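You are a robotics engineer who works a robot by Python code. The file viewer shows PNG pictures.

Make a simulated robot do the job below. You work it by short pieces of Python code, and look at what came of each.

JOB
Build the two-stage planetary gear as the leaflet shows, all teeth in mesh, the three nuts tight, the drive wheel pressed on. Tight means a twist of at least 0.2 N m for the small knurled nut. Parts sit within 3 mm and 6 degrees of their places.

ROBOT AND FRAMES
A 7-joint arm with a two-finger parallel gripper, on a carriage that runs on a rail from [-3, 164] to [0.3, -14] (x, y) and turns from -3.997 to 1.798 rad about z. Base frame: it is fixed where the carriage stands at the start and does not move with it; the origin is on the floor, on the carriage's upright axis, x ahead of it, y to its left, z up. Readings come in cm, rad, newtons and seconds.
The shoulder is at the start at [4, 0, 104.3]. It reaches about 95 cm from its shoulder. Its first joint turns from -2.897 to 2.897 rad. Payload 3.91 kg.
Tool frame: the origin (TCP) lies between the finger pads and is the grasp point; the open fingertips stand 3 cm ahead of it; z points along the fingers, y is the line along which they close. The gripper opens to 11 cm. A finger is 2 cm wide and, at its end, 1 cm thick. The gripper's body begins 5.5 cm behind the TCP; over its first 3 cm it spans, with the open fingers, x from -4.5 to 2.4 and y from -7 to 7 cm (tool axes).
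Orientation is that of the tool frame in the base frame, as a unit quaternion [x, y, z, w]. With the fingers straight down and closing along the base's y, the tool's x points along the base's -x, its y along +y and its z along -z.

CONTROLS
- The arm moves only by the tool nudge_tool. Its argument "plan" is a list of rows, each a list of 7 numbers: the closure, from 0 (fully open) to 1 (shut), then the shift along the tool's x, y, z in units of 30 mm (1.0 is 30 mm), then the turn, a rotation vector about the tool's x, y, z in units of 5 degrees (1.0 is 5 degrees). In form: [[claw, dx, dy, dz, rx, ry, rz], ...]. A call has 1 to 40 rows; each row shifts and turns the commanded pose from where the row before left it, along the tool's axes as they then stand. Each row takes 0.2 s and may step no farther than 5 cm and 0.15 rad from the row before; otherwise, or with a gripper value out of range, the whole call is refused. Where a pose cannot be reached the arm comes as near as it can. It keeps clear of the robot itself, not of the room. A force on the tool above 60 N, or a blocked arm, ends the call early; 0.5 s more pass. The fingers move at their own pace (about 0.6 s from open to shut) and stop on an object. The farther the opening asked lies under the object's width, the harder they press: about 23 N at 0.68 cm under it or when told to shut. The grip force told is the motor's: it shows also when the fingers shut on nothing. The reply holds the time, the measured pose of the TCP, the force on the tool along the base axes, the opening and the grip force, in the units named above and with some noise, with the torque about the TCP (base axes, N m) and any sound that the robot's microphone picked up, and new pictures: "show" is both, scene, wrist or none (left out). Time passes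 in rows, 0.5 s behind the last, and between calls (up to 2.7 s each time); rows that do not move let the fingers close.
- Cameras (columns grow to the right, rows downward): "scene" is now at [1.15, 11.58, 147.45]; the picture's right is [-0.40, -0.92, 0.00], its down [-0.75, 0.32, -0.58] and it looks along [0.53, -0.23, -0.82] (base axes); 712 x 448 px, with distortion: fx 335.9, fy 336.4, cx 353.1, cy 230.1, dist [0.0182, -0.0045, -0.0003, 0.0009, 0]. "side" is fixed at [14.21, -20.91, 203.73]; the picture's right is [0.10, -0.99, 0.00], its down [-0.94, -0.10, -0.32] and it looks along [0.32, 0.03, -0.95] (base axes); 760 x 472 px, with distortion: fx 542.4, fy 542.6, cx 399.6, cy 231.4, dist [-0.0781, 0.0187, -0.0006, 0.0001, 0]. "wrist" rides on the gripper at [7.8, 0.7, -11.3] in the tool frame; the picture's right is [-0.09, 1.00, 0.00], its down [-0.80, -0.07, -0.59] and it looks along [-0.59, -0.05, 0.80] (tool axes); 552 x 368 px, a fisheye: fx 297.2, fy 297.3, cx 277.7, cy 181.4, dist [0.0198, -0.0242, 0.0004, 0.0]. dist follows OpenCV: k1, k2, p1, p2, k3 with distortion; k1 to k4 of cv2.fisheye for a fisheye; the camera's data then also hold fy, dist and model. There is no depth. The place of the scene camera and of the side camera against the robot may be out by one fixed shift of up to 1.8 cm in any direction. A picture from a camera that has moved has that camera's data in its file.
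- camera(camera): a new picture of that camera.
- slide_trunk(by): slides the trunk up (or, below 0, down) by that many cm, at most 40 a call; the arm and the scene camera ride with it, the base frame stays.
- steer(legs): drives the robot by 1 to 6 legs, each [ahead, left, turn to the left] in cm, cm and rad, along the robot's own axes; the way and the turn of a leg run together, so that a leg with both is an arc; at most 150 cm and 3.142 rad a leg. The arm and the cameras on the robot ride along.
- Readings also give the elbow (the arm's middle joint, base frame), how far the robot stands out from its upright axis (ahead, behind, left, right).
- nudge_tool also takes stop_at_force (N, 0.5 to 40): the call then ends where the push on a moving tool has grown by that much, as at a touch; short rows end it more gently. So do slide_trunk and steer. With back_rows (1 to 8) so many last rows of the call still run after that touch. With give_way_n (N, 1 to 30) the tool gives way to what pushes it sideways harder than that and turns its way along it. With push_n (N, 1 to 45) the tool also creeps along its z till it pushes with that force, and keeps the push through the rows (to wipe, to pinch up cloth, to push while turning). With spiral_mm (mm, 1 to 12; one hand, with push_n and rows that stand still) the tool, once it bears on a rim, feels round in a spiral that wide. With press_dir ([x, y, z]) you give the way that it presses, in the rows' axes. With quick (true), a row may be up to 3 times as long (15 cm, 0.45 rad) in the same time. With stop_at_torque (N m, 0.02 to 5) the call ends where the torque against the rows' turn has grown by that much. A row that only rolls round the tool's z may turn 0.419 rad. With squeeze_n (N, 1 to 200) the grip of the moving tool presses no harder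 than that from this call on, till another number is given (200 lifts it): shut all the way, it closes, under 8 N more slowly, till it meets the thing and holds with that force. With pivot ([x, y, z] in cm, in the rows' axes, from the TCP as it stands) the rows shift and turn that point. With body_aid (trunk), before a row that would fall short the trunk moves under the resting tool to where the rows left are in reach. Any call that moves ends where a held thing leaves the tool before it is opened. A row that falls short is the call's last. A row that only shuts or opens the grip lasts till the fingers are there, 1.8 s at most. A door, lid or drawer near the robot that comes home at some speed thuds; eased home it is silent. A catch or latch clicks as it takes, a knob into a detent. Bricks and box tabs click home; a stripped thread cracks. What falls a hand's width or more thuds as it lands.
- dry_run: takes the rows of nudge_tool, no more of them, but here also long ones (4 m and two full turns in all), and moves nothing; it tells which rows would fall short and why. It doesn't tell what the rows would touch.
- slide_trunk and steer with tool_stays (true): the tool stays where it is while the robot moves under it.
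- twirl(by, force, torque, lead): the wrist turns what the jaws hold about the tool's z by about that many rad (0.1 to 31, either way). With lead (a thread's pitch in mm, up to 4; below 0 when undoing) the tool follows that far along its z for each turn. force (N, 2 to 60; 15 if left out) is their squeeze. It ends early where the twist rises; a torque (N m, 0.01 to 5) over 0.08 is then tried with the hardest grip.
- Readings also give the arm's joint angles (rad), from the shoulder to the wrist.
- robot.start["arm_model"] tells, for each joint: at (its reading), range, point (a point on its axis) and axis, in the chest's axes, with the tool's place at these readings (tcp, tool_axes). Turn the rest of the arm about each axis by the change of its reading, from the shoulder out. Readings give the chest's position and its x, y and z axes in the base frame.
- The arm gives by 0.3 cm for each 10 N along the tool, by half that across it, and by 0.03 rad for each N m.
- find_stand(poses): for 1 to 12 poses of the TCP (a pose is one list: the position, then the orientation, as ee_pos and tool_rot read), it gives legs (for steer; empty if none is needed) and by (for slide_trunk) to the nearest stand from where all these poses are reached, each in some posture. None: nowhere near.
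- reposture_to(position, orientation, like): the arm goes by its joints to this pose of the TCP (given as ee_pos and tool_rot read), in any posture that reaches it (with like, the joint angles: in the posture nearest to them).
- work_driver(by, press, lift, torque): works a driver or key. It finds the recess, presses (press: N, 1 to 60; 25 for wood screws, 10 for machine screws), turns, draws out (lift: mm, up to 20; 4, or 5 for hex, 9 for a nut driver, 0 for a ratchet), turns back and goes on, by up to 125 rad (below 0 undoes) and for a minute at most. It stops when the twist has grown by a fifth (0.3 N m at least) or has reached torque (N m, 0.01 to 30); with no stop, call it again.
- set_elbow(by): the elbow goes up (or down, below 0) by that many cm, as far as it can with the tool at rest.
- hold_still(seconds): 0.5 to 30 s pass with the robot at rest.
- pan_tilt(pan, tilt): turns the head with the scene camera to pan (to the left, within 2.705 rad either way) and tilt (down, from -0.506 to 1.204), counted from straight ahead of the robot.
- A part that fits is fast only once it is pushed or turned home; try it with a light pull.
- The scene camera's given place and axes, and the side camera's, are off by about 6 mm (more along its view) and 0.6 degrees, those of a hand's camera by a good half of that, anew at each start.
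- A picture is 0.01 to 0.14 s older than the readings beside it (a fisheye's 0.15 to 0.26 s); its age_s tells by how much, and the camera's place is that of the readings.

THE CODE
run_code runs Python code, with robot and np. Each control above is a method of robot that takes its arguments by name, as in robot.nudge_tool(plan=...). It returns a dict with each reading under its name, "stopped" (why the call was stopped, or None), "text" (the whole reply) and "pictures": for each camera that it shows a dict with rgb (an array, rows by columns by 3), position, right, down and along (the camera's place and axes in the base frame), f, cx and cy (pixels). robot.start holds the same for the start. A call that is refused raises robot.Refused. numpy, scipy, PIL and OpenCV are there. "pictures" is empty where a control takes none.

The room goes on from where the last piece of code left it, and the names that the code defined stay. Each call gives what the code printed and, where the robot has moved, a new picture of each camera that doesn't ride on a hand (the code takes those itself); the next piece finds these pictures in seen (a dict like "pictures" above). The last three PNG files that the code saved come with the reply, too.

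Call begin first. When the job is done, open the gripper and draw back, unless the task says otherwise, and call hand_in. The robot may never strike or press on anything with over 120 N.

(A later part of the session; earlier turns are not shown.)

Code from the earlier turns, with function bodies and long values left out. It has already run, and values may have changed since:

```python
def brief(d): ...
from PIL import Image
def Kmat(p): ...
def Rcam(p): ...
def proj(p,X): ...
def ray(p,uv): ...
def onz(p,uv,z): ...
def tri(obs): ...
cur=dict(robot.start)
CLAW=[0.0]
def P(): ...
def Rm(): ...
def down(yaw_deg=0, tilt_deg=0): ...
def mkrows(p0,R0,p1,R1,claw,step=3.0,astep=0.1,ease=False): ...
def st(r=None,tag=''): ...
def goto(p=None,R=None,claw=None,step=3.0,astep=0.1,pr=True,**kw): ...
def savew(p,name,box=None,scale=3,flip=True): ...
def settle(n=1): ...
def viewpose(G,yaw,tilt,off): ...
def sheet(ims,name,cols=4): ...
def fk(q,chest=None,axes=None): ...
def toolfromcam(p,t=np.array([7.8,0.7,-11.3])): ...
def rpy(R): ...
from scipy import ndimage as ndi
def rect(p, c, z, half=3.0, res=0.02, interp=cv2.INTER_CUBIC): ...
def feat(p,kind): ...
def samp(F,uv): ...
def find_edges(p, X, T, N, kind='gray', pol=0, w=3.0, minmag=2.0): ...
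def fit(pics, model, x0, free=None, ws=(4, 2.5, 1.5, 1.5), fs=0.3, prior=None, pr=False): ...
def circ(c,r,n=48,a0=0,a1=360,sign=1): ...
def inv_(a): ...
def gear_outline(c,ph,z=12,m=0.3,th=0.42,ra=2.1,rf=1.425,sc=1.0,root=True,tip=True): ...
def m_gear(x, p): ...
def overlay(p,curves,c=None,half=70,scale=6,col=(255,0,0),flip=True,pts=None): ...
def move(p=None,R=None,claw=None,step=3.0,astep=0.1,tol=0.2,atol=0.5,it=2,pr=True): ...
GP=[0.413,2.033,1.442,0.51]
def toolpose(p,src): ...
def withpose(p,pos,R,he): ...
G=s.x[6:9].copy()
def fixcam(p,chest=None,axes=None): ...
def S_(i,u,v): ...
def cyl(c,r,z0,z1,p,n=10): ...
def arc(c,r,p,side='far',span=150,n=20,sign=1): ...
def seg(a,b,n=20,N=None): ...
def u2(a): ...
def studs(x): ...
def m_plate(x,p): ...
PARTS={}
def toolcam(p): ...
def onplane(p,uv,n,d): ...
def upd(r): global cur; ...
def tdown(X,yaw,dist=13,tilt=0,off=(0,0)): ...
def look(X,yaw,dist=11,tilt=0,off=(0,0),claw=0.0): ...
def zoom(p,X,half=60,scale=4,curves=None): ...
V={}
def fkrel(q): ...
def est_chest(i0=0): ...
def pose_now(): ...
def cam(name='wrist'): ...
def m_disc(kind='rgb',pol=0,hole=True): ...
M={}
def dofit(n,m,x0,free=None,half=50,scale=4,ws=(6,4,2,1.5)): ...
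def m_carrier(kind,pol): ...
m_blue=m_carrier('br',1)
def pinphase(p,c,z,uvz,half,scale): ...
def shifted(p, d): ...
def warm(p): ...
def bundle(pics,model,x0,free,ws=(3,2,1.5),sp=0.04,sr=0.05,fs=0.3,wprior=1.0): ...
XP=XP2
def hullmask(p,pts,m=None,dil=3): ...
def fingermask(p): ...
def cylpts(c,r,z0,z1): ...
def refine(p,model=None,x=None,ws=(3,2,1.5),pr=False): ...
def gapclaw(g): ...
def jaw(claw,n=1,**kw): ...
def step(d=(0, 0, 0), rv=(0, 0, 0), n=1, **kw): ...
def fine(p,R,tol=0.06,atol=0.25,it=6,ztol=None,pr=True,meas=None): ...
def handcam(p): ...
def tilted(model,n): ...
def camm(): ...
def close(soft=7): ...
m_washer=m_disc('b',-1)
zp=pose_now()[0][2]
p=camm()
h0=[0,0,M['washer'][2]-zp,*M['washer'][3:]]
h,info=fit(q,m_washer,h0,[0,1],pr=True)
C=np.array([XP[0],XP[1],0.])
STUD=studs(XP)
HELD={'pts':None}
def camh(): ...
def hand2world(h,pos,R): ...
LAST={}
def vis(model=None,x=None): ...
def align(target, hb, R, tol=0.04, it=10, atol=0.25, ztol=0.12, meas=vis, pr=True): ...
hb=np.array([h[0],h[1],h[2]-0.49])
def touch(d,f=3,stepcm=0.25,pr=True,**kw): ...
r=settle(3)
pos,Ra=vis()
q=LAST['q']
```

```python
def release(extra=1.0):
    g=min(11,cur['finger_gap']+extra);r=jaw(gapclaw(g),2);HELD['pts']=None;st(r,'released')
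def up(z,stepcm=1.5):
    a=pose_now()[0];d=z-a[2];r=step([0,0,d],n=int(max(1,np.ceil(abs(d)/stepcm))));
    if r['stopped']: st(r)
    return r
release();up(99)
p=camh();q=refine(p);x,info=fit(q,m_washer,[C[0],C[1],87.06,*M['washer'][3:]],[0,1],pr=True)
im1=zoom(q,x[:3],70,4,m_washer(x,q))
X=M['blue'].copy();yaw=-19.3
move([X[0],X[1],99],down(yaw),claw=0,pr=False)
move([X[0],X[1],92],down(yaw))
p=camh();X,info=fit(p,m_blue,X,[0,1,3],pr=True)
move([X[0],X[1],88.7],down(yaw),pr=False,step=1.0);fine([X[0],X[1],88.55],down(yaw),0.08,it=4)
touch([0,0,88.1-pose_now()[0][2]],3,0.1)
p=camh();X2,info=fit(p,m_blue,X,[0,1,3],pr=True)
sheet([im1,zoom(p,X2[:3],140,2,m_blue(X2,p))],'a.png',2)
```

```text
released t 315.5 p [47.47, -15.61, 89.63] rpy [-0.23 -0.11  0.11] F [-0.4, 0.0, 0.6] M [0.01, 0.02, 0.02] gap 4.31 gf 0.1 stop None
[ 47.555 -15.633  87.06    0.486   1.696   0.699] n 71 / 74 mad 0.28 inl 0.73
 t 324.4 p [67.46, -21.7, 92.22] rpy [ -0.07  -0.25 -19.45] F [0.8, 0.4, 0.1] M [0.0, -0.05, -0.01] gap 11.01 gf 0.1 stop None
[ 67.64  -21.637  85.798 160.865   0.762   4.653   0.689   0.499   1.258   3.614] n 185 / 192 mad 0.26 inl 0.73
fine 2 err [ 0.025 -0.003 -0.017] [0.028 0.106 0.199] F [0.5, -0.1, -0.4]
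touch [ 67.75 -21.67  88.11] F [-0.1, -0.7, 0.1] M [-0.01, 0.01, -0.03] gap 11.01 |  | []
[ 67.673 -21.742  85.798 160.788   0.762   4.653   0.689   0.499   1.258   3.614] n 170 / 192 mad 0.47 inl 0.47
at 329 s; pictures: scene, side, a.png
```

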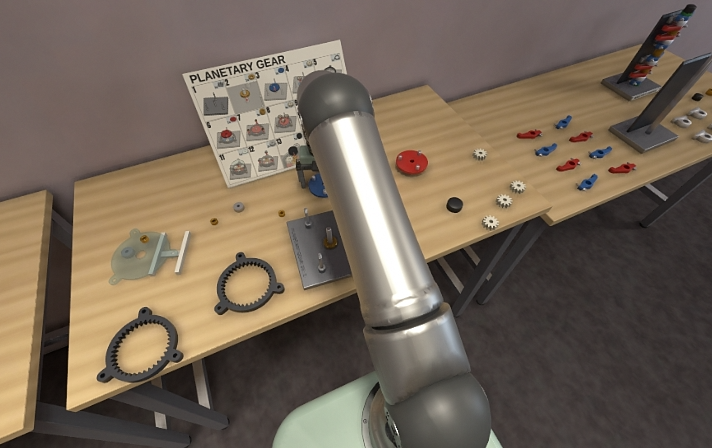

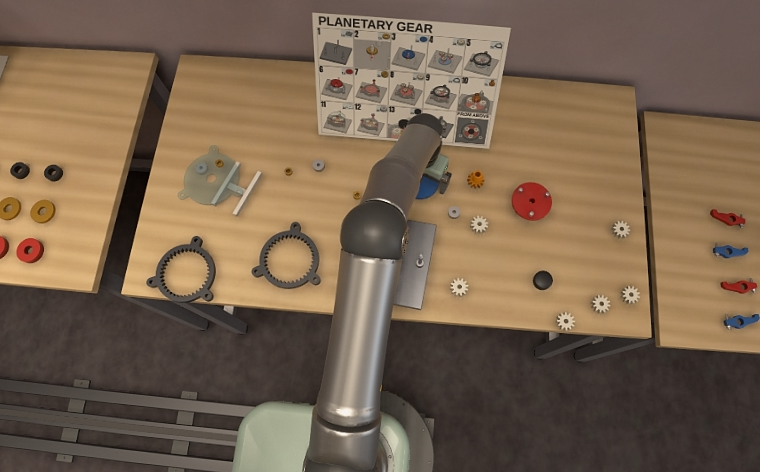

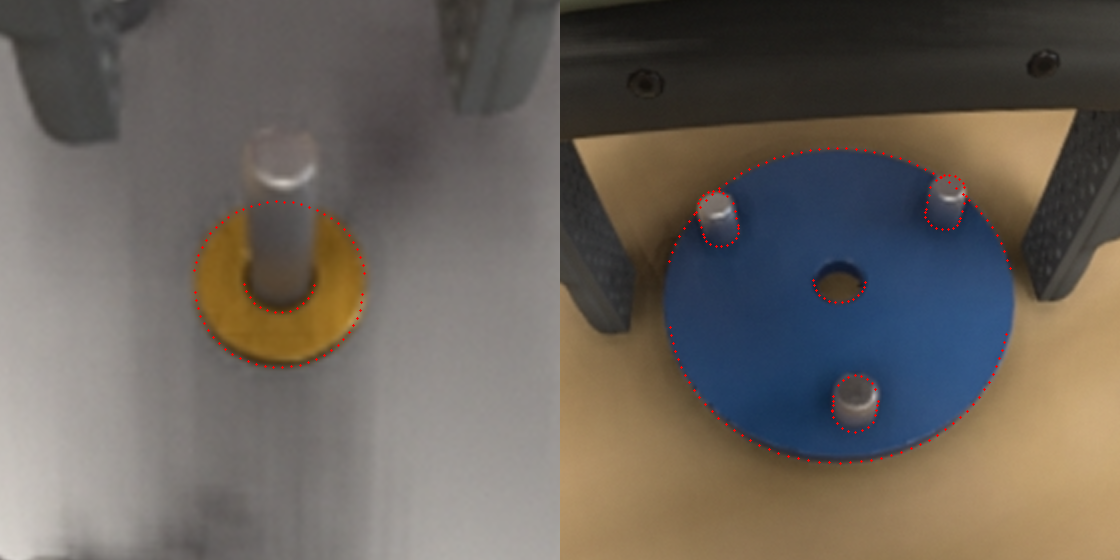

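```python
close();zp=pose_now()[0][2];print('pick z',zp)
up(94);settle()
p=camh();q=handcam(p)
h0=[0,0,M['blue'][2]-zp,X[3]-yaw,*M['blue'][4:]]
h,info=fit(q,m_blue,h0,[0,1,3],pr=True)
h2,info=fit(q,m_blue,h,[0,1,2,3],pr=True)
h3,info=fit(q,tilted(m_blue,10),np.r_[h,0,0],[0,1,2,3,10,11],pr=True)
im1=zoom(q,h[:3],130,3,m_blue(h2,q))
h=(h+h2)/2
HELD['pts']=[cylpts(h,4.7,h[2],h[2]-0.8)]+[cylpts(h[:3]+3.6*u2(h[3]+120*k),0.5,h[2],h[2]+1.3) for k in range(3)]
hb=np.array([h[0],h[1],h[2]-0.77])
yawp=(XP[2]+60-h[3]+60)%120-60; print('yaw place',yawp)
up(100)
move([C[0],C[1],100],down(yawp),pr=False)
move([C[0],C[1],96.5],down(yawp))
e,er=align(C+[0,0,XP[9]+0.3],hb,down(yawp))
q=LAST['q'];sheet([im1,zoom(q,C+[0,0,91],130,3,m_plate(XP,q))],'a.png',2)
```

```text
closed t 331.3 p [67.79, -21.62, 88.03] rpy [  0.02  -0.11 -19.45] F [0.3, 0.4, -0.5] M [-0.09, 0.0, 0.02] gap 9.34 gf 22.3 stop None
pick z 88.11190335866058
[ -0.085   0.018  -2.314 180.265   0.762   4.653   0.689   0.499   1.258   3.614] n 163 / 192 mad 0.32 inl 0.59
[ -0.114   0.026  -2.27  180.272   0.762   4.653   0.689   0.499   1.258   3.614] n 163 / 192 mad 0.24 inl 0.59
[ -0.128   0.03   -2.213 180.323   0.762   4.653   0.689   0.499   1.258   3.614  -0.141   0.821] n 168 / 192 mad 0.21 inl 0.67
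yaw place 24.225628207002188
 t 337.6 p [47.52, -15.62, 96.57] rpy [-0.07 -0.34 24.13] F [-0.2, -0.2, -1.6] M [-0.01, 0.02, 0.02] gap 9.34 gf 22.2 stop None
 al 0 [ 0.132 -0.061 -0.434] [0.073 0.438 0.17 ] [-0.2, -0.2, -1.6]
 al 1 [-0.062  0.126  0.057] [ 0.327 -0.277  0.14 ] [0.3, 0.1, -1.5]
 al 2 [-0.112  0.014  0.02 ] [-0.095 -0.064 -0.425] [0.2, 0.1, -1.3]
 al 3 [-0.028 -0.02   0.058] [-0.095 -0.044  0.12 ] [0.7, 0.5, -1.9]
at 340 s; pictures: scene, side, a.png
```

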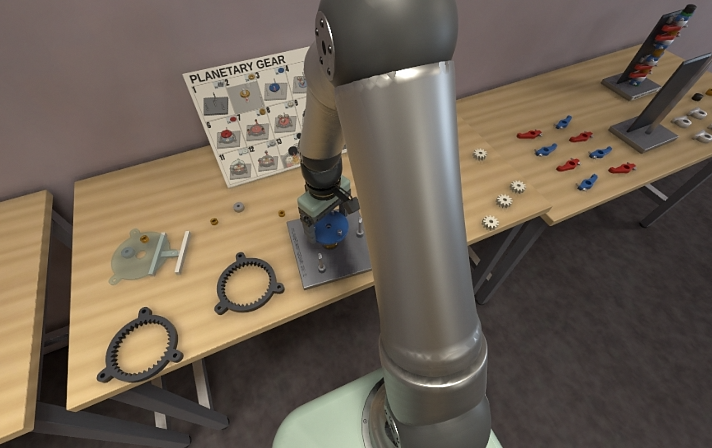

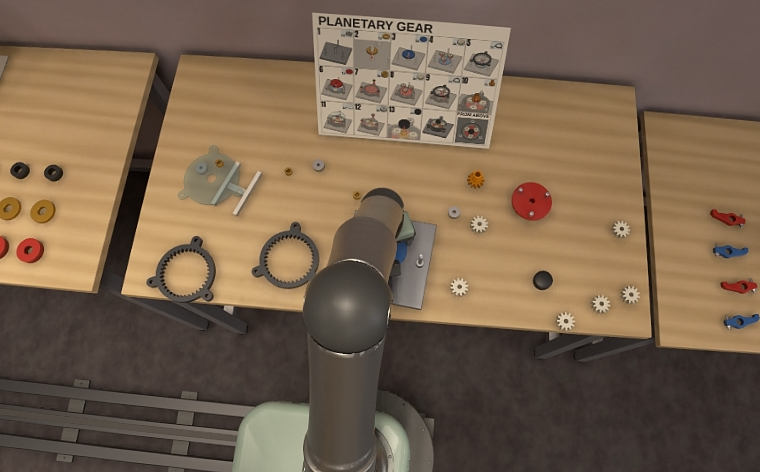

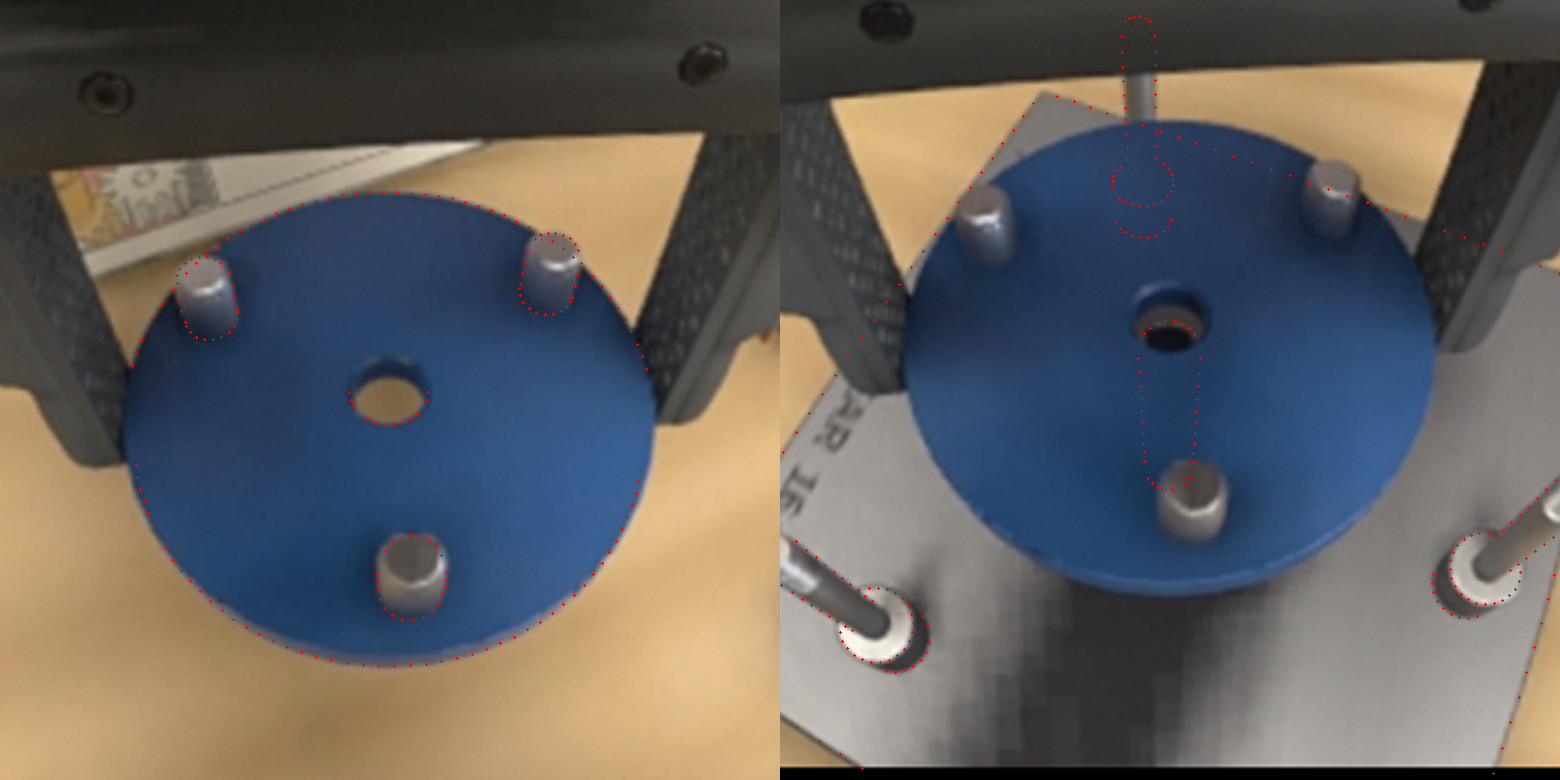

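```python
r=touch([0,0,-1.4],4,0.1)
if not r['stopped']:
    r=settle(3);print(r['mean force'])
    pos,Ra=vis();print(hand2world(hb,pos,Ra)-C)
    r=touch([0,0,-5.0],5,0.2)
r=settle(3);print(r['mean force'])
pos,Ra=vis();print(hand2world(hb,pos,Ra)-C)
q=LAST['q'];sheet([zoom(q,C+[0,0,87],130,4)],'a.png',1)
```

```text
touch [ 47.67 -15.67  95.19] F [-0.6, 0.7, -0.7] M [0.0, 0.01, 0.0] gap 9.34 | stopped in row 11: the force on the tool changed by as much  | []
[-0.17, 0.03, -1.43]
[ 0.07   0.002 92.149]
at 343 s; pictures: scene, side, a.png
```

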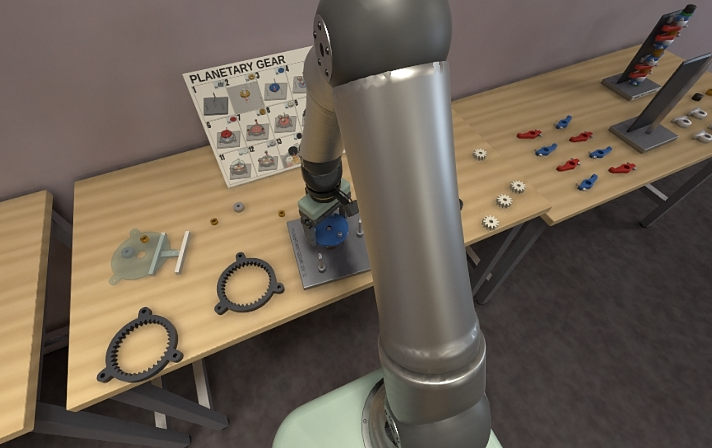

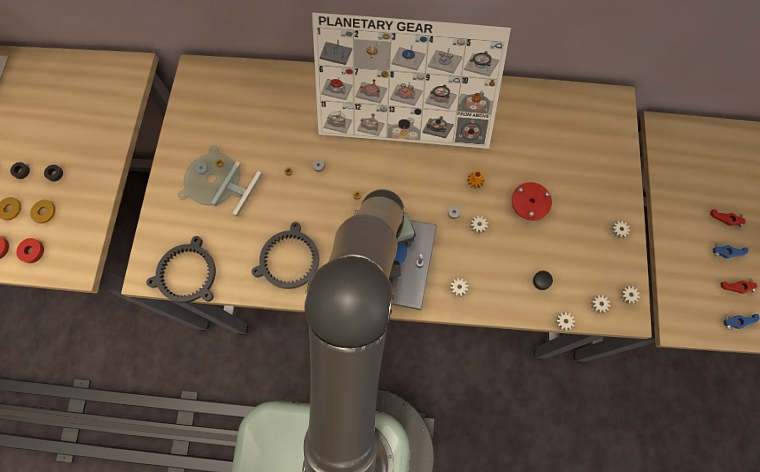

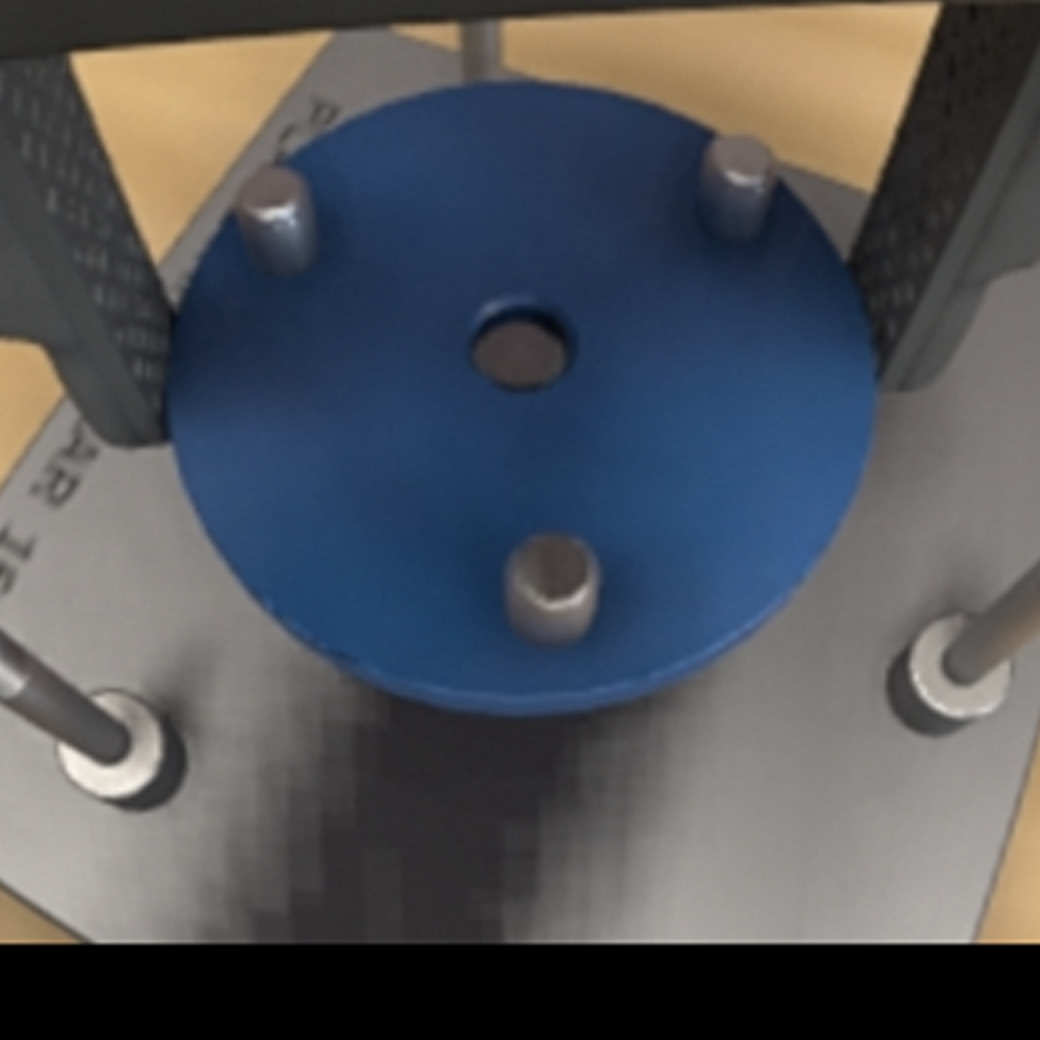

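```python
def slide(xy,hb,zgoal,f=7,maxd=2.0,it=8,meas=vis,over=0.25,stepcm=0.15):
    last=None
    for i in range(it):
        pos,Ra=meas();w=hand2world(hb,pos,Ra);e=np.array([xy[0],xy[1],zgoal])-w
        print(' sl',i,'err',e,'F',cur.get('mean force'))
        if e[2]>-0.13 and last is not None: return True
        if last is not None and r['stopped'] and last-w[2]<0.08:
            stuck+=1
            if stuck>=2: print('no progress');return False
        else: stuck=0
        last=w[2]
        if np.linalg.norm(e[:2])>0.04: step([e[0]*0.7,e[1]*0.7,0])
        r=touch([0,0,max(e[2]-over,-maxd)],f,stepcm,pr=True)
        settle(3)
    return False
ok=slide(C,hb,87.08);print(ok)
q=LAST['q'];sheet([zoom(q,C+[0,0,87],130,4)],'a.png',1)
```

```text
sl 0 err [-0.07  -0.001 -5.072] F [-0.17, 0.03, -1.43]
touch [ 47.66 -15.64  93.31] F [-3.4, 1.7, -0.3] M [0.03, 0.08, 0.01] gap 9.34 |  | []
 sl 1 err [-0.069  0.004 -3.157] F [-2.97, 1.42, -0.18]
touch [ 47.6  -15.61  91.41] F [-0.4, -0.4, -1.4] M [-0.03, 0.01, 0.0] gap 9.34 |  | []
 sl 2 err [ 0.001  0.005 -1.285] F [-0.06, 0.0, -1.57]
touch [ 47.63 -15.63  90.3 ] F [1.0, -0.5, 0.6] M [-0.03, 0.01, 0.02] gap 9.34 | stopped in row 11: the force on the tool changed by as much  | []
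 sl 3 err [-0.023  0.003 -0.126] F [0.03, 0.06, -0.01]
True
at 355 s; pictures: scene, side, a.png
```

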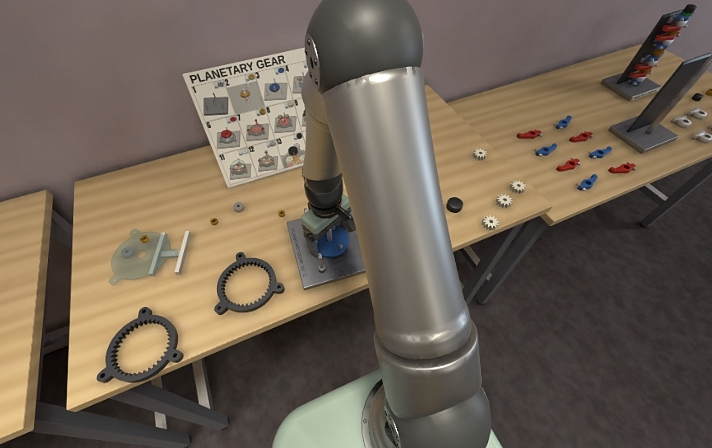

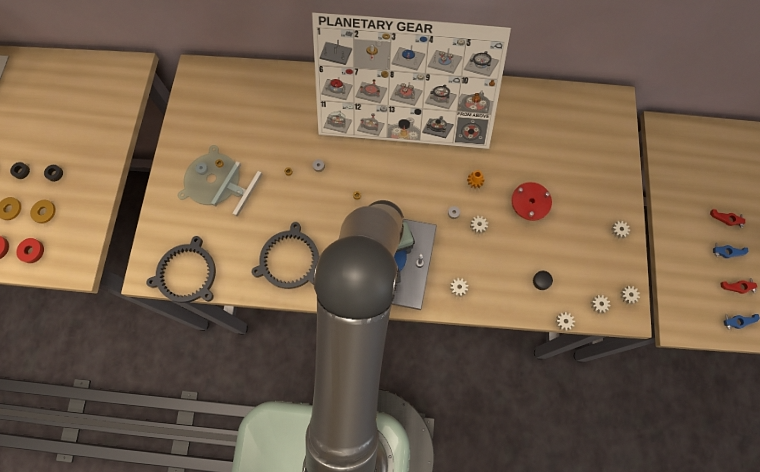

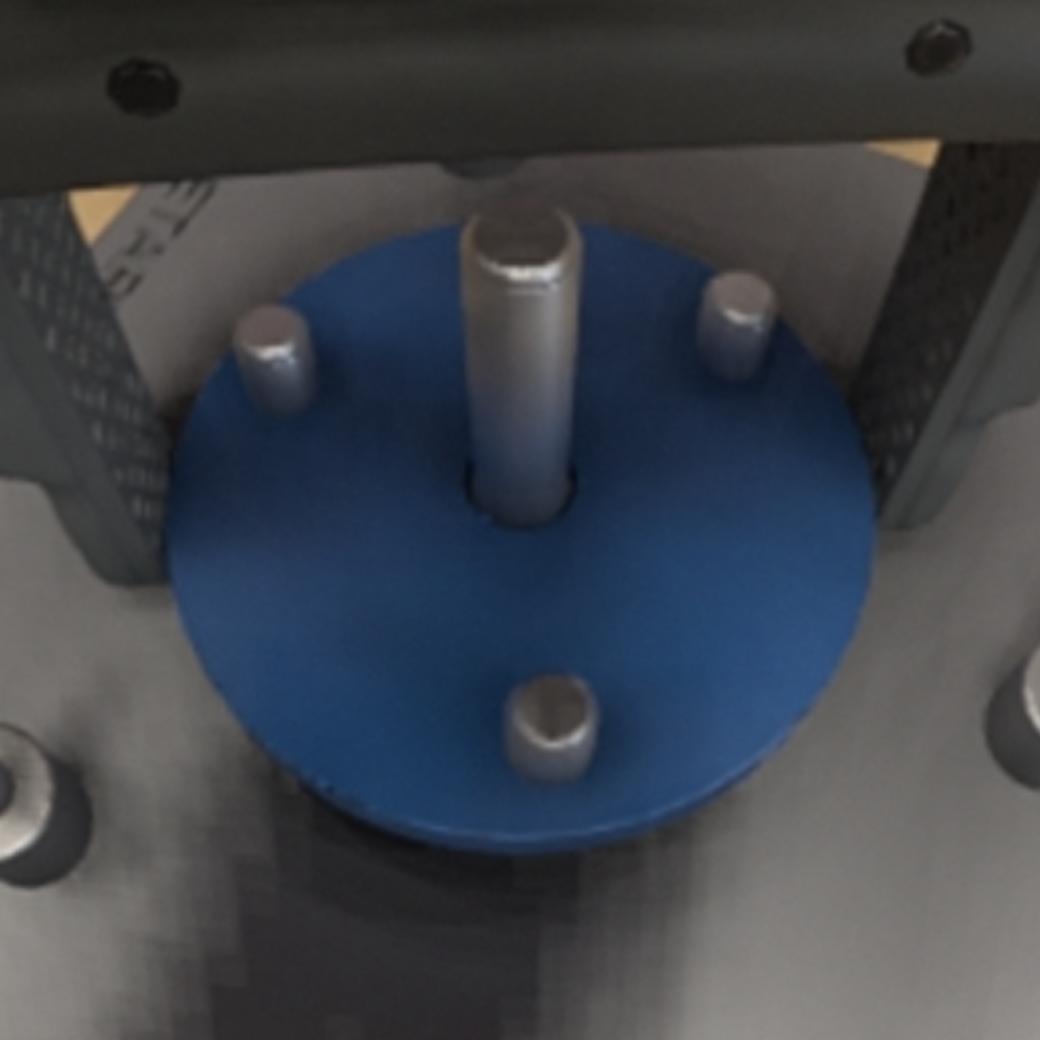

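```python
release(1.2);up(98);jaw(0,1)
PB=[]
for yaw in (24.5,-35):
    move([C[0],C[1],98.5],down(yaw),pr=False);p=camh();PB.append(refine(p))
XB,info=fit(PB,m_blue,[C[0],C[1],87.95,XP[2]+60,*M['blue'][4:]],[0,1,2,3],pr=True)
for q in PB: fit(q,m_blue,XB,[0,1,3],pr=True)
x,info=fit(PB,tilted(m_blue,10),np.r_[XB,0,0],[0,1,2,3,10,11],pr=True)
def ring_teeth(c,ph,rt=5.17,rr=5.77,wt=0.10,wr=0.38):
    # teeth centred at ph+10k; half widths wt at the tip, wr at the root
    X=[];T=[];N=[];s=np.array([0.2,0.5,0.8])
    for k in range(36):
        a=ph+10*k;er=u2(a);et=u2(a+90)
        for sg in (-1,1):
            A=rt*er+sg*wt*et;B=rr*er+sg*wr*et;t=(B-A)/np.linalg.norm(B-A)
            X.append(A+s[:,None]*(B-A));T.append(np.tile(t,(3,1)));N.append(np.tile(sg*np.array([-t[1],t[0],0]),(3,1)))
    return np.vstack(X)+np.array(c),np.vstack(T),np.vstack(N)
def facing(p,cv,away=True,thr=0.0):
    X,T,N=cv;v=np.array(p['position'])-X;v[:,2]=0;d=(N*v).sum(1)/np.linalg.norm(v,axis=1)
    return d<-thr if away else d>thr
def m_ring(x,p): # x,y,ztop,lug angle,h,Ro,Rl,rlug,rhole,dph,wt,wr
    c=np.array(x[:3]);L=[];hv=np.array([0,0,x[4]]);o=np.array(p['position'])
    def sil(cv,n0=None):
        # top edge where the wall faces away, bottom edge where it faces the camera
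        X,T,N=cv;f=((o-X)[:,:2]*N[:,:2]).sum(1)>0
        return X-f[:,None]*hv,T,N
    for k in range(3):
        a=x[3]+120*k;q=c+x[6]*u2(a)
        L.append((*sil(circ(c,x[5],22,a+17,a+103)),'sat',-1))
        L.append((*sil(circ(q,x[7],12,a-85,a+85)),'sat',-1))
        L.append((*circ(q,x[8],16,sign=-1),'gray',0))
    L.append((*ring_teeth(c,x[3]+x[9],wt=x[10],wr=x[11]),'gray',0))
    return L
x0=[*PARTS['r1'][:2],86.45,-3,1.4,6.5,7.78,1.05,0.45,0,0.1,0.38]
p=V['r1'][0]
Image.fromarray(np.clip(rect(p,PARTS['r1'],86.45,9.5,0.02).astype(float)*1.6,0,255).astype(np.uint8)).save('b.png')
sheet([zoom(q,XB[:3],100,4,m_blue(XB,q)) for q in PB],'a.png',2)
```

```text
released t 355.8 p [47.66, -15.59, 90.24] rpy [ 0.11 -0.02 24.13] F [0.3, 0.1, 0.2] M [-0.05, -0.03, 0.01] gap 10.53 gf 0.0 stop None
[ 47.54  -15.651  88.076 -35.466   0.762   4.653   0.689   0.499   1.258   3.614] n 378 / 384 mad 0.26 inl 0.71
[ 47.541 -15.651  88.076 -35.357   0.762   4.653   0.689   0.499   1.258   3.614] n 191 / 192 mad 0.21 inl 0.77
[ 47.542 -15.651  88.076 -35.714   0.762   4.653   0.689   0.499   1.258   3.614] n 186 / 192 mad 0.28 inl 0.66
[ 47.539 -15.65   88.064 -35.49    0.762   4.653   0.689   0.499   1.258   3.614  -0.158  -0.269] n 377 / 384 mad 0.27 inl 0.72
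at 363 s; pictures: scene, side, b.png, a.png
```

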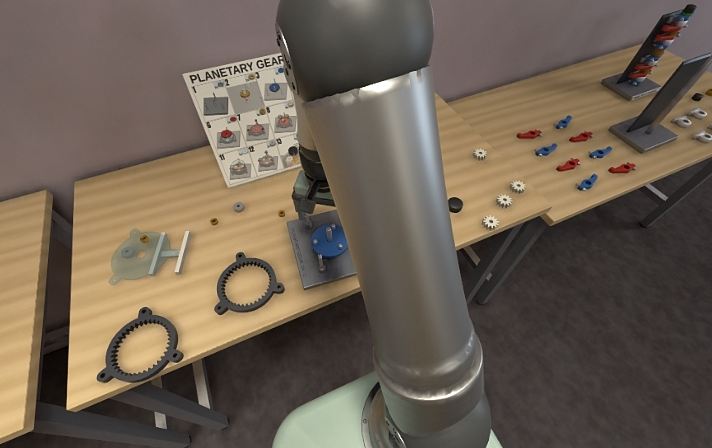

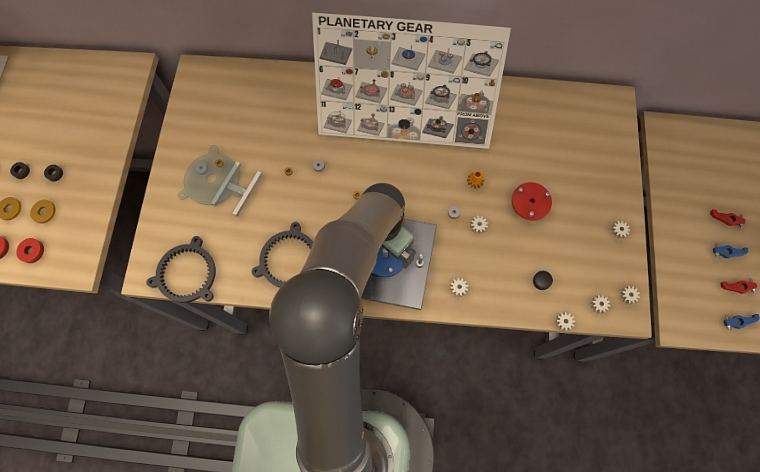

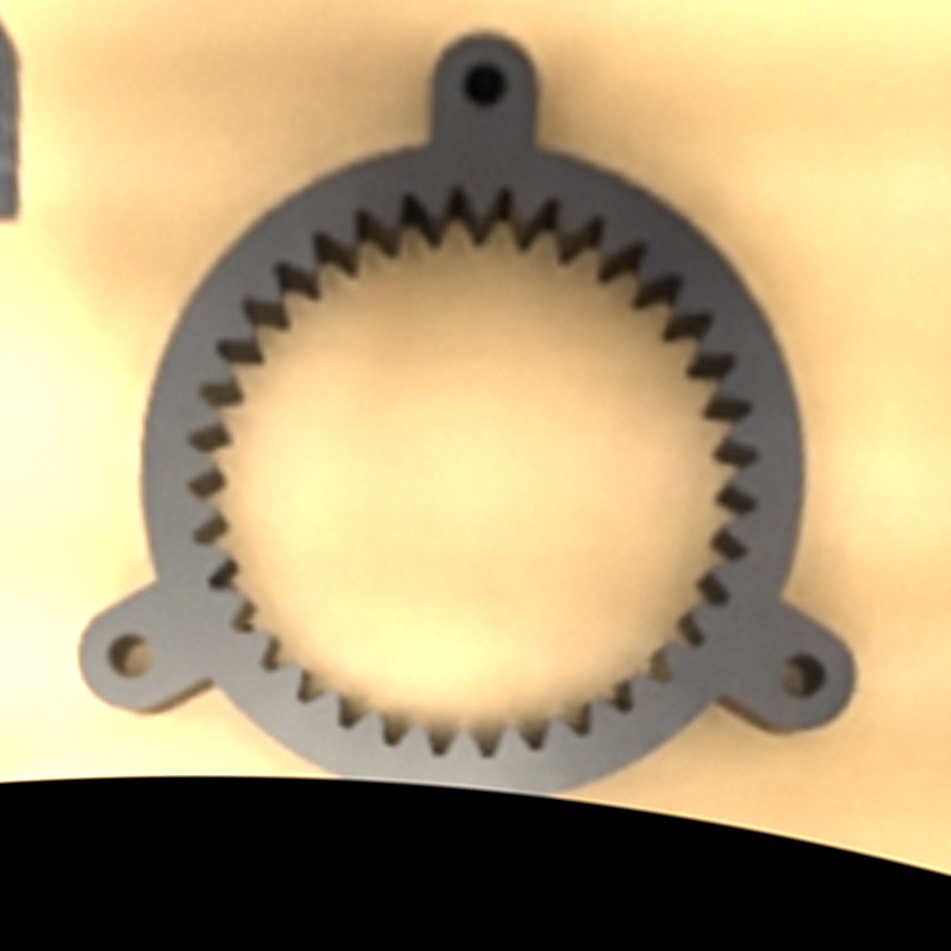

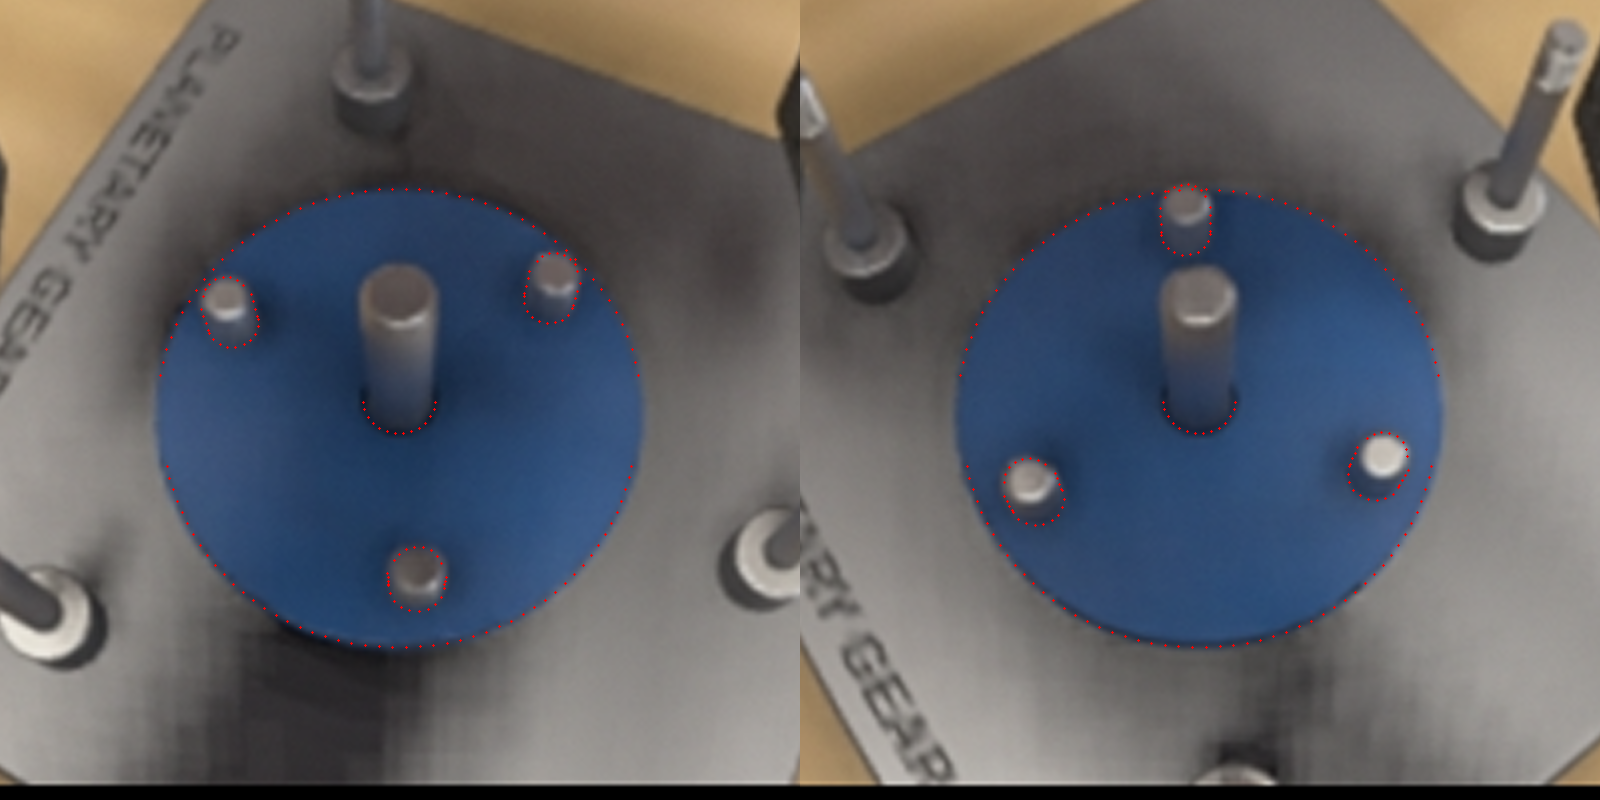

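```python
x0=[PARTS['r1'][0]-0.1,PARTS['r1'][1]+0.05,86.45,-1.8,1.4,6.6,7.78,1.08,0.45,0,0.1,0.38]
x,info=fit(V['r1'],m_ring,x0,[0,1,3],ws=(3,2),pr=True)
XR,D,info=bundle(V['r1'],m_ring,x,list(range(12)),ws=(2,1.5,1.5));print(XR,info);print(D)
M['r1']=XR
sheet([zoom(shifted(p,d),XR[:3],110,4,m_ring(XR,p)) for p,d in zip(V['r1'][:2],D)],'a.png',2)
```

```text
[45.065  6.113 86.45  -1.709  1.4    6.6    7.78   1.08   0.45   0.     0.1    0.38 ] n 978 / 1098 mad 0.48 inl 0.46
[45.094  6.116 86.397 -1.76   1.272  6.555  7.791  0.936  0.415  0.008  0.094  0.44 ] {'mad': np.float64(0.16565816481099876), 'n': 1035}
[[ 0.002  0.031  0.002  0.012 -0.013  0.006]
 [-0.01  -0.047  0.038 -0.009 -0.02  -0.006]
 [ 0.008  0.016 -0.04   0.005 -0.01  -0.009]]
at 363 s; pictures: a.png
```

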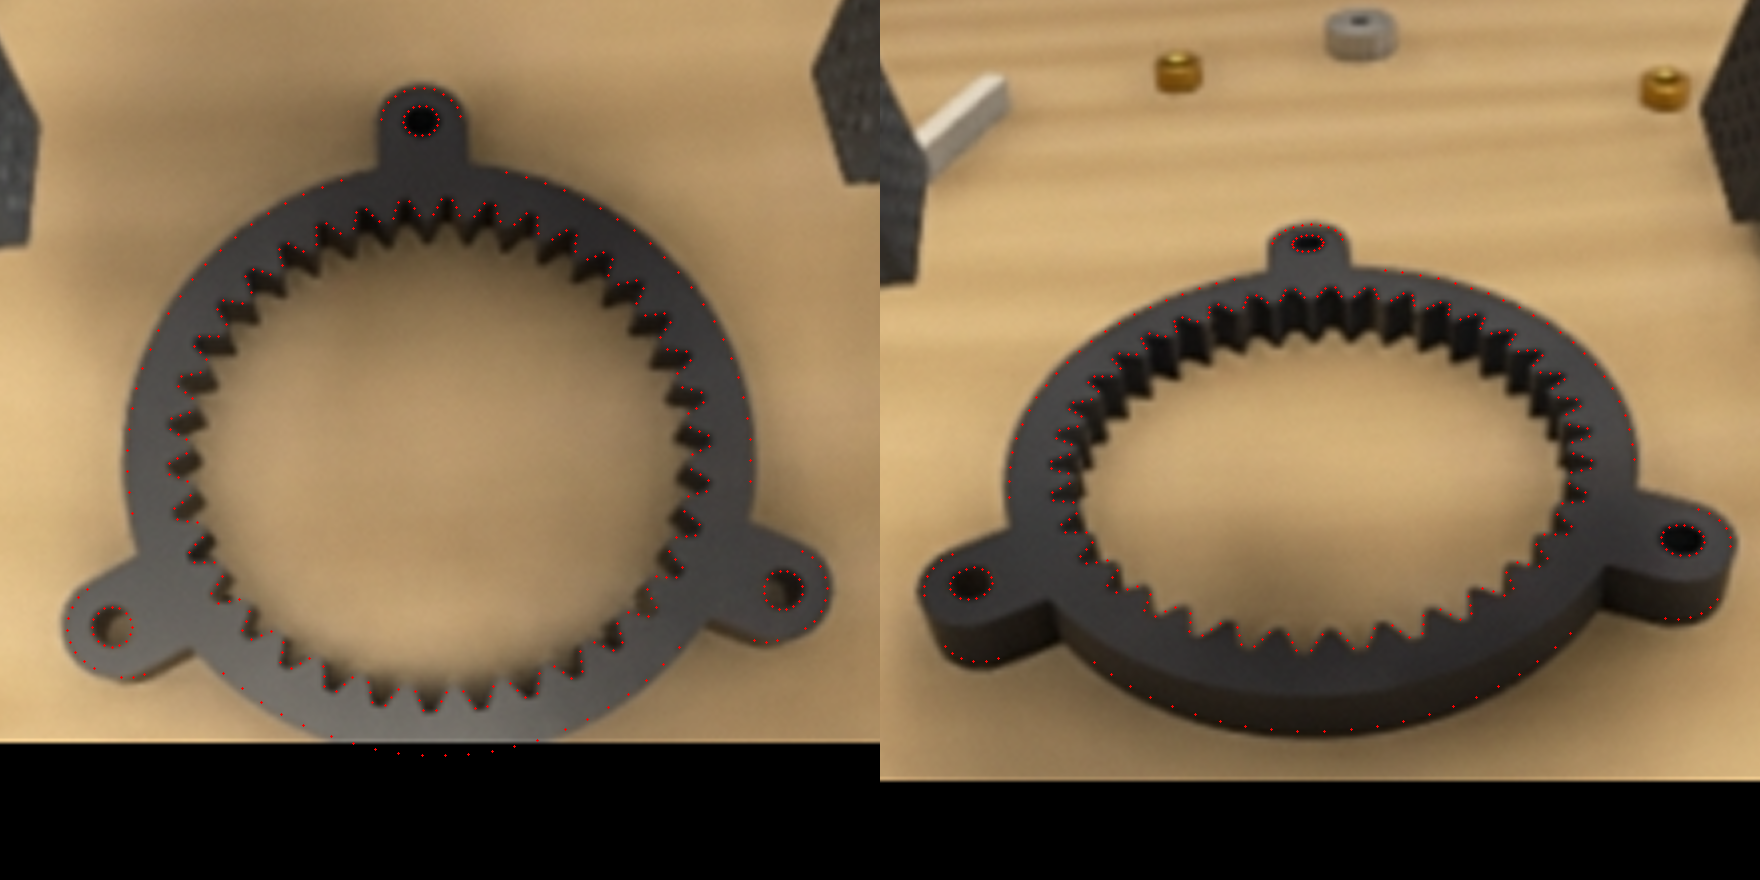

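```python
OCC=[]
def hidden(p,X,occ):
    o=np.array(p['position']);d=o-X;hid=np.zeros(len(X),bool)
    for (cx,cy,r,z0,z1) in occ:
        t0=np.clip((z0-X[:,2])/d[:,2],0,1);t1=np.clip((z1-X[:,2])/d[:,2],0,1)
        a=X[:,:2]-[cx,cy];tt=np.clip(-(a*d[:,:2]).sum(1)/((d[:,:2]**2).sum(1)+1e-9),t0,t1)
        dist=np.linalg.norm(a+tt[:,None]*d[:,:2],axis=1)
        hid|=(dist<r)&((t1-t0)*d[:,2]>0.12)
    return hid
_fe=find_edges if '_fe' not in globals() else _fe
def find_edges(p,X,T,N,kind='gray',pol=0,w=3.0,minmag=2.0):
    e,n,ok,mag=_fe(p,X,T,N,kind,pol,w,minmag)
    if p.get('world',True) and OCC and p['position'][2]>50: ok&=~hidden(p,X,OCC)
    return e,n,ok,mag
OCC=[(C[0],C[1],0.52,86.5,92.75),(C[0],C[1],4.58,87.3,88.0)]+[(s[0],s[1],0.33,88,93.65) for s in STUD]
def m_ring(x,p): # x,y,ztop,lug angle,h,Ro,Rl,rlug,rhole,dph,wt,wr
    c=np.array(x[:3]);L=[];hv=np.array([0,0,x[4]]);o=np.array(p['position'])
    def sil(cv):
        X,T,N=cv;f=((o-X)[:,:2]*N[:,:2]).sum(1)>0
        return X-f[:,None]*hv,T,N
    for k in range(3):
        a=x[3]+120*k;q=c+x[6]*u2(a)
        L.append((*sil(circ(c,x[5],22,a+17,a+103)),'rgb',0))
        L.append((*sil(circ(q,x[7],12,a-85,a+85)),'rgb',0))
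        L.append((*circ(q,x[8],16,sign=-1),'gray',0))
    L.append((*ring_teeth(c,x[3]+x[9],wt=x[10],wr=x[11]),'gray',0))
    return L
XR,D,info=bundle(V['r1'],m_ring,XR,list(range(12)),ws=(2,1.5,1.5));print(XR,info);M['r1']=XR
ZG=86.43
def find_gear(p,X,z=ZG,span=0.6):
    # coarse search for place and phase, then the edge fit
    F=feat(p,'b');best=(-1e9,)
    for ph in np.arange(0,30,3):
        Xo,T,N=gear_outline([0,0,0],ph);Xh,_,Nh=circ([0,0,0],0.51,24,sign=-1);Xo=np.vstack([Xo,Xh]);N=np.vstack([N,Nh])
        g=np.arange(-span,span+1e-6,0.1);cs=np.array([[X[0]+a,X[1]+b,z] for a in g for b in g])
        A=(cs[:,None,:]+(Xo-0.08*N)[None]).reshape(-1,3);B=(cs[:,None,:]+(Xo+0.08*N)[None]).reshape(-1,3)
        f=lambda Y:ndi.map_coordinates(F,proj(p,Y)[:,::-1].T,order=1,mode='nearest')
        sc=np.clip(f(A)-f(B),-30,30).reshape(len(cs),-1).mean(1);k=sc.argmax()
        if sc[k]>best[0]: best=(sc[k],cs[k],ph)
    x,info=fit(p,m_gear,[*best[1],best[2]]+GP,[0,1,3],ws=(2.5,1.5,1.5))
    print('gear',x[:4],'inl %.2f n %d'%(info['inl'],info['n']));return x
def near(a,ref,per): return ref+(a-ref+per/2)%per-per/2
def pick_gear(X,yawref,zs=99):
    up(max(zs,pose_now()[0][2]))
    move([X[0],X[1],zs],down(yawref),claw=gapclaw(5.4),pr=False)
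    move([X[0],X[1],92],down(yawref),pr=False)
    x=find_gear(camh(),X);yaw=near(x[3]+15,yawref,30)
    move([x[0],x[1],90],down(yaw),pr=False);x=find_gear(camh(),x,span=0.2);yaw=near(x[3]+15,yawref,30)
    fine([x[0],x[1],89.8],down(yaw),0.08,it=3)
    r=touch([0,0,88.2-pose_now()[0][2]],3,0.2)
    if r['stopped']: raise Exception('touched something')
    close();zp=pose_now()[0][2]
    up(93);settle()
    p=camh();q=handcam(p)
    h,info=fit(q,m_gear,[0,0,ZG-zp,15]+GP,[0,1,3],ws=(5,3,2,1.5),pr=True)
    h2,info=fit(q,m_gear,h,[0,1,2,3],ws=(1.5,1.5),pr=True)
    h3,info=fit(q,tilted(m_gear,8),np.r_[h2,0,0],[0,1,2,3,8,9],ws=(1.5,1.5),pr=True)
    h=(h+h2)/2
    HELD['pts']=[cylpts(h,2.1,h[2],h[2]-1.4)];LAST['hand']=zoom(q,h[:3],70,4,m_gear(h2,q))
    return h
h=pick_gear(G,0)
sheet([LAST['hand']],'a.png',1)
```

```text
[45.094  6.116 86.398 -1.758  1.353  6.668  7.785  1.073  0.417  0.007  0.095  0.439] {'mad': np.float64(0.13363461346159045), 'n': 1038}
gear [ 42.629 -32.689  86.43   13.499] inl 0.97 n 152
gear [ 42.588 -32.663  86.43   13.504] inl 0.88 n 149
fine 3 err [-0.033  0.034 -0.045] [ 0.137  0.127 -0.218] F [-0.4, 0.0, -0.2]
touch [ 42.5  -32.63  88.12] F [-0.4, 0.1, 0.1] M [0.01, -0.02, -0.01] gap 5.42 |  | []
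closed t 380.9 p [42.43, -32.7, 87.99] rpy [ 0.11  0.   -1.72] F [-0.1, -0.6, -0.3] M [-0.03, 0.0, -0.03] gap 3.85 gf 21.3 stop None
[ 0.12   0.018 -1.696 14.9    0.413  2.033  1.442  0.51 ] n 104 / 152 mad 0.32 inl 0.52
[ 0.073  0.024 -1.62  14.958  0.413  2.033  1.442  0.51 ] n 106 / 152 mad 0.30 inl 0.51
[ 0.086  0.022 -1.639 14.926  0.413  2.033  1.442  0.51  -0.224 -0.495] n 104 / 152 mad 0.31 inl 0.49
at 382 s; pictures: scene, side, a.png
```

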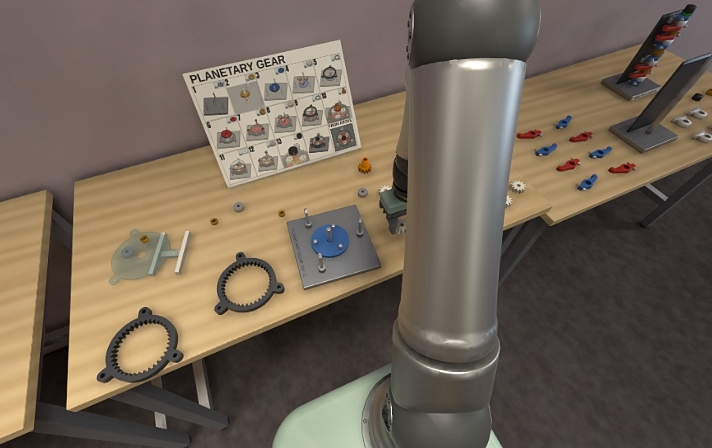

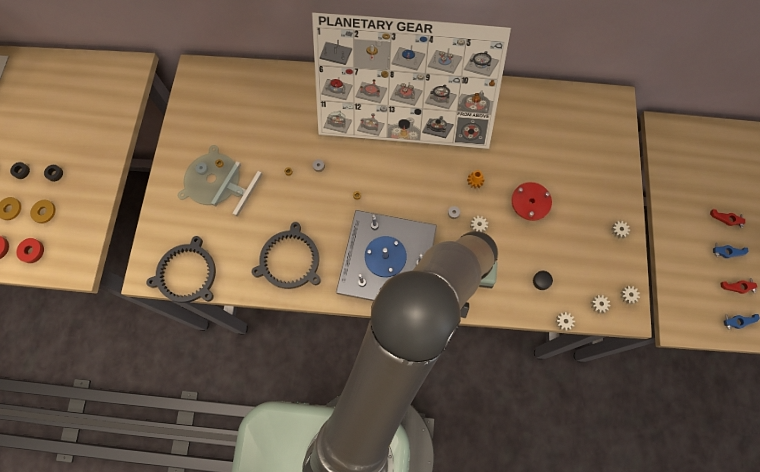

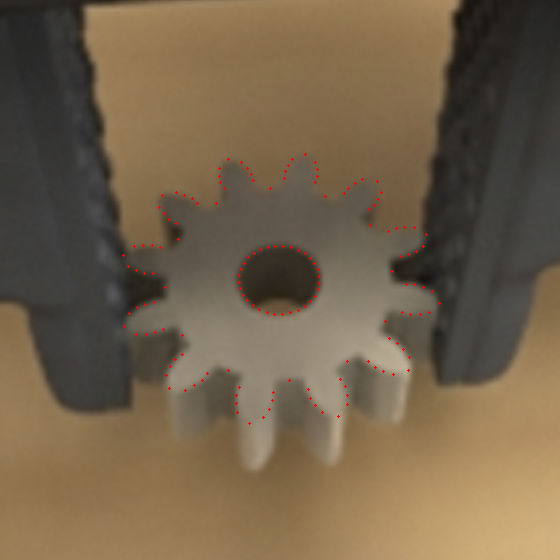

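```python
RHO=XP[2]
def ideal_theta(phi): 
    return phi+15-3*(near(phi-RHO,0,10))
def m_scene(x,p):
    L=m_plate(XP,p)
    return L
def hover_gear(h,phi0,yawref,XC,mc,hov=0.25):
    pin=np.array([XC[0],XC[1],0])+3.6*u2(phi0);zpin=XC[2]+1.3
    hb=np.array([h[0],h[1],h[2]-1.4])
    yaw=near(ideal_theta(phi0)-h[3],yawref,30)
    up(99);move([pin[0],pin[1],99],down(yaw),pr=False)
    move([pin[0],pin[1],zpin+1.0-hb[2]],down(yaw),pr=False,step=2)
    vis();q=LAST['q']
    x,info=fit(q,mc,XC,[0,1,3],ws=(3,2,1.5),pr=True)
    phi=near(x[3],phi0,120);pin=np.array([x[0],x[1],0])+3.6*u2(phi);yaw=near(ideal_theta(phi)-h[3],yaw,30)
    print('phi',phi,'pin',pin,'yaw',yaw)
    LAST['im0']=zoom(q,pin+[0,0,XC[2]],130,3,mc(x,q))
    e,er=align(pin+[0,0,zpin+hov],hb,down(yaw),tol=0.035)
    LAST['im1']=zoom(LAST['q'],pin+[0,0,XC[2]],130,3,mc(x,LAST['q']))
    return pin,hb,yaw
pin,hb,yaw=hover_gear(h,XB[3],-35.5,XB,m_blue)
sheet([LAST['im0'],LAST['im1']],'a.png',2)
```

```text
[ 47.518 -15.623  88.076 -36.069   0.762   4.653   0.689   0.499   1.258   3.614] n 90 / 192 mad 0.52 inl 0.23
phi -36.069110747866425 pin [ 50.428 -17.742   0.   ] yaw -34.308059430373746
 al 0 [-0.222  0.091 -0.868] [0.159 0.277 1.127] [0.2, -0.7, 0.9]
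 al 1 [ 0.029 -0.04  -0.029] [-0.056 -0.127  0.634] [0.7, -0.8, -0.8]
 al 2 [ 0.01   0.08  -0.025] [-0.082 -0.213  0.166] [0.3, 0.3, 0.3]
 al 3 [-0.011  0.085 -0.041] [ 0.139  0.403 -0.369] [0.3, -1.0, -0.9]
 al 4 [-0.008 -0.019 -0.026] [-0.044 -0.161  0.148] [-0.2, -0.2, 0.4]
at 391 s; pictures: scene, side, a.png
```

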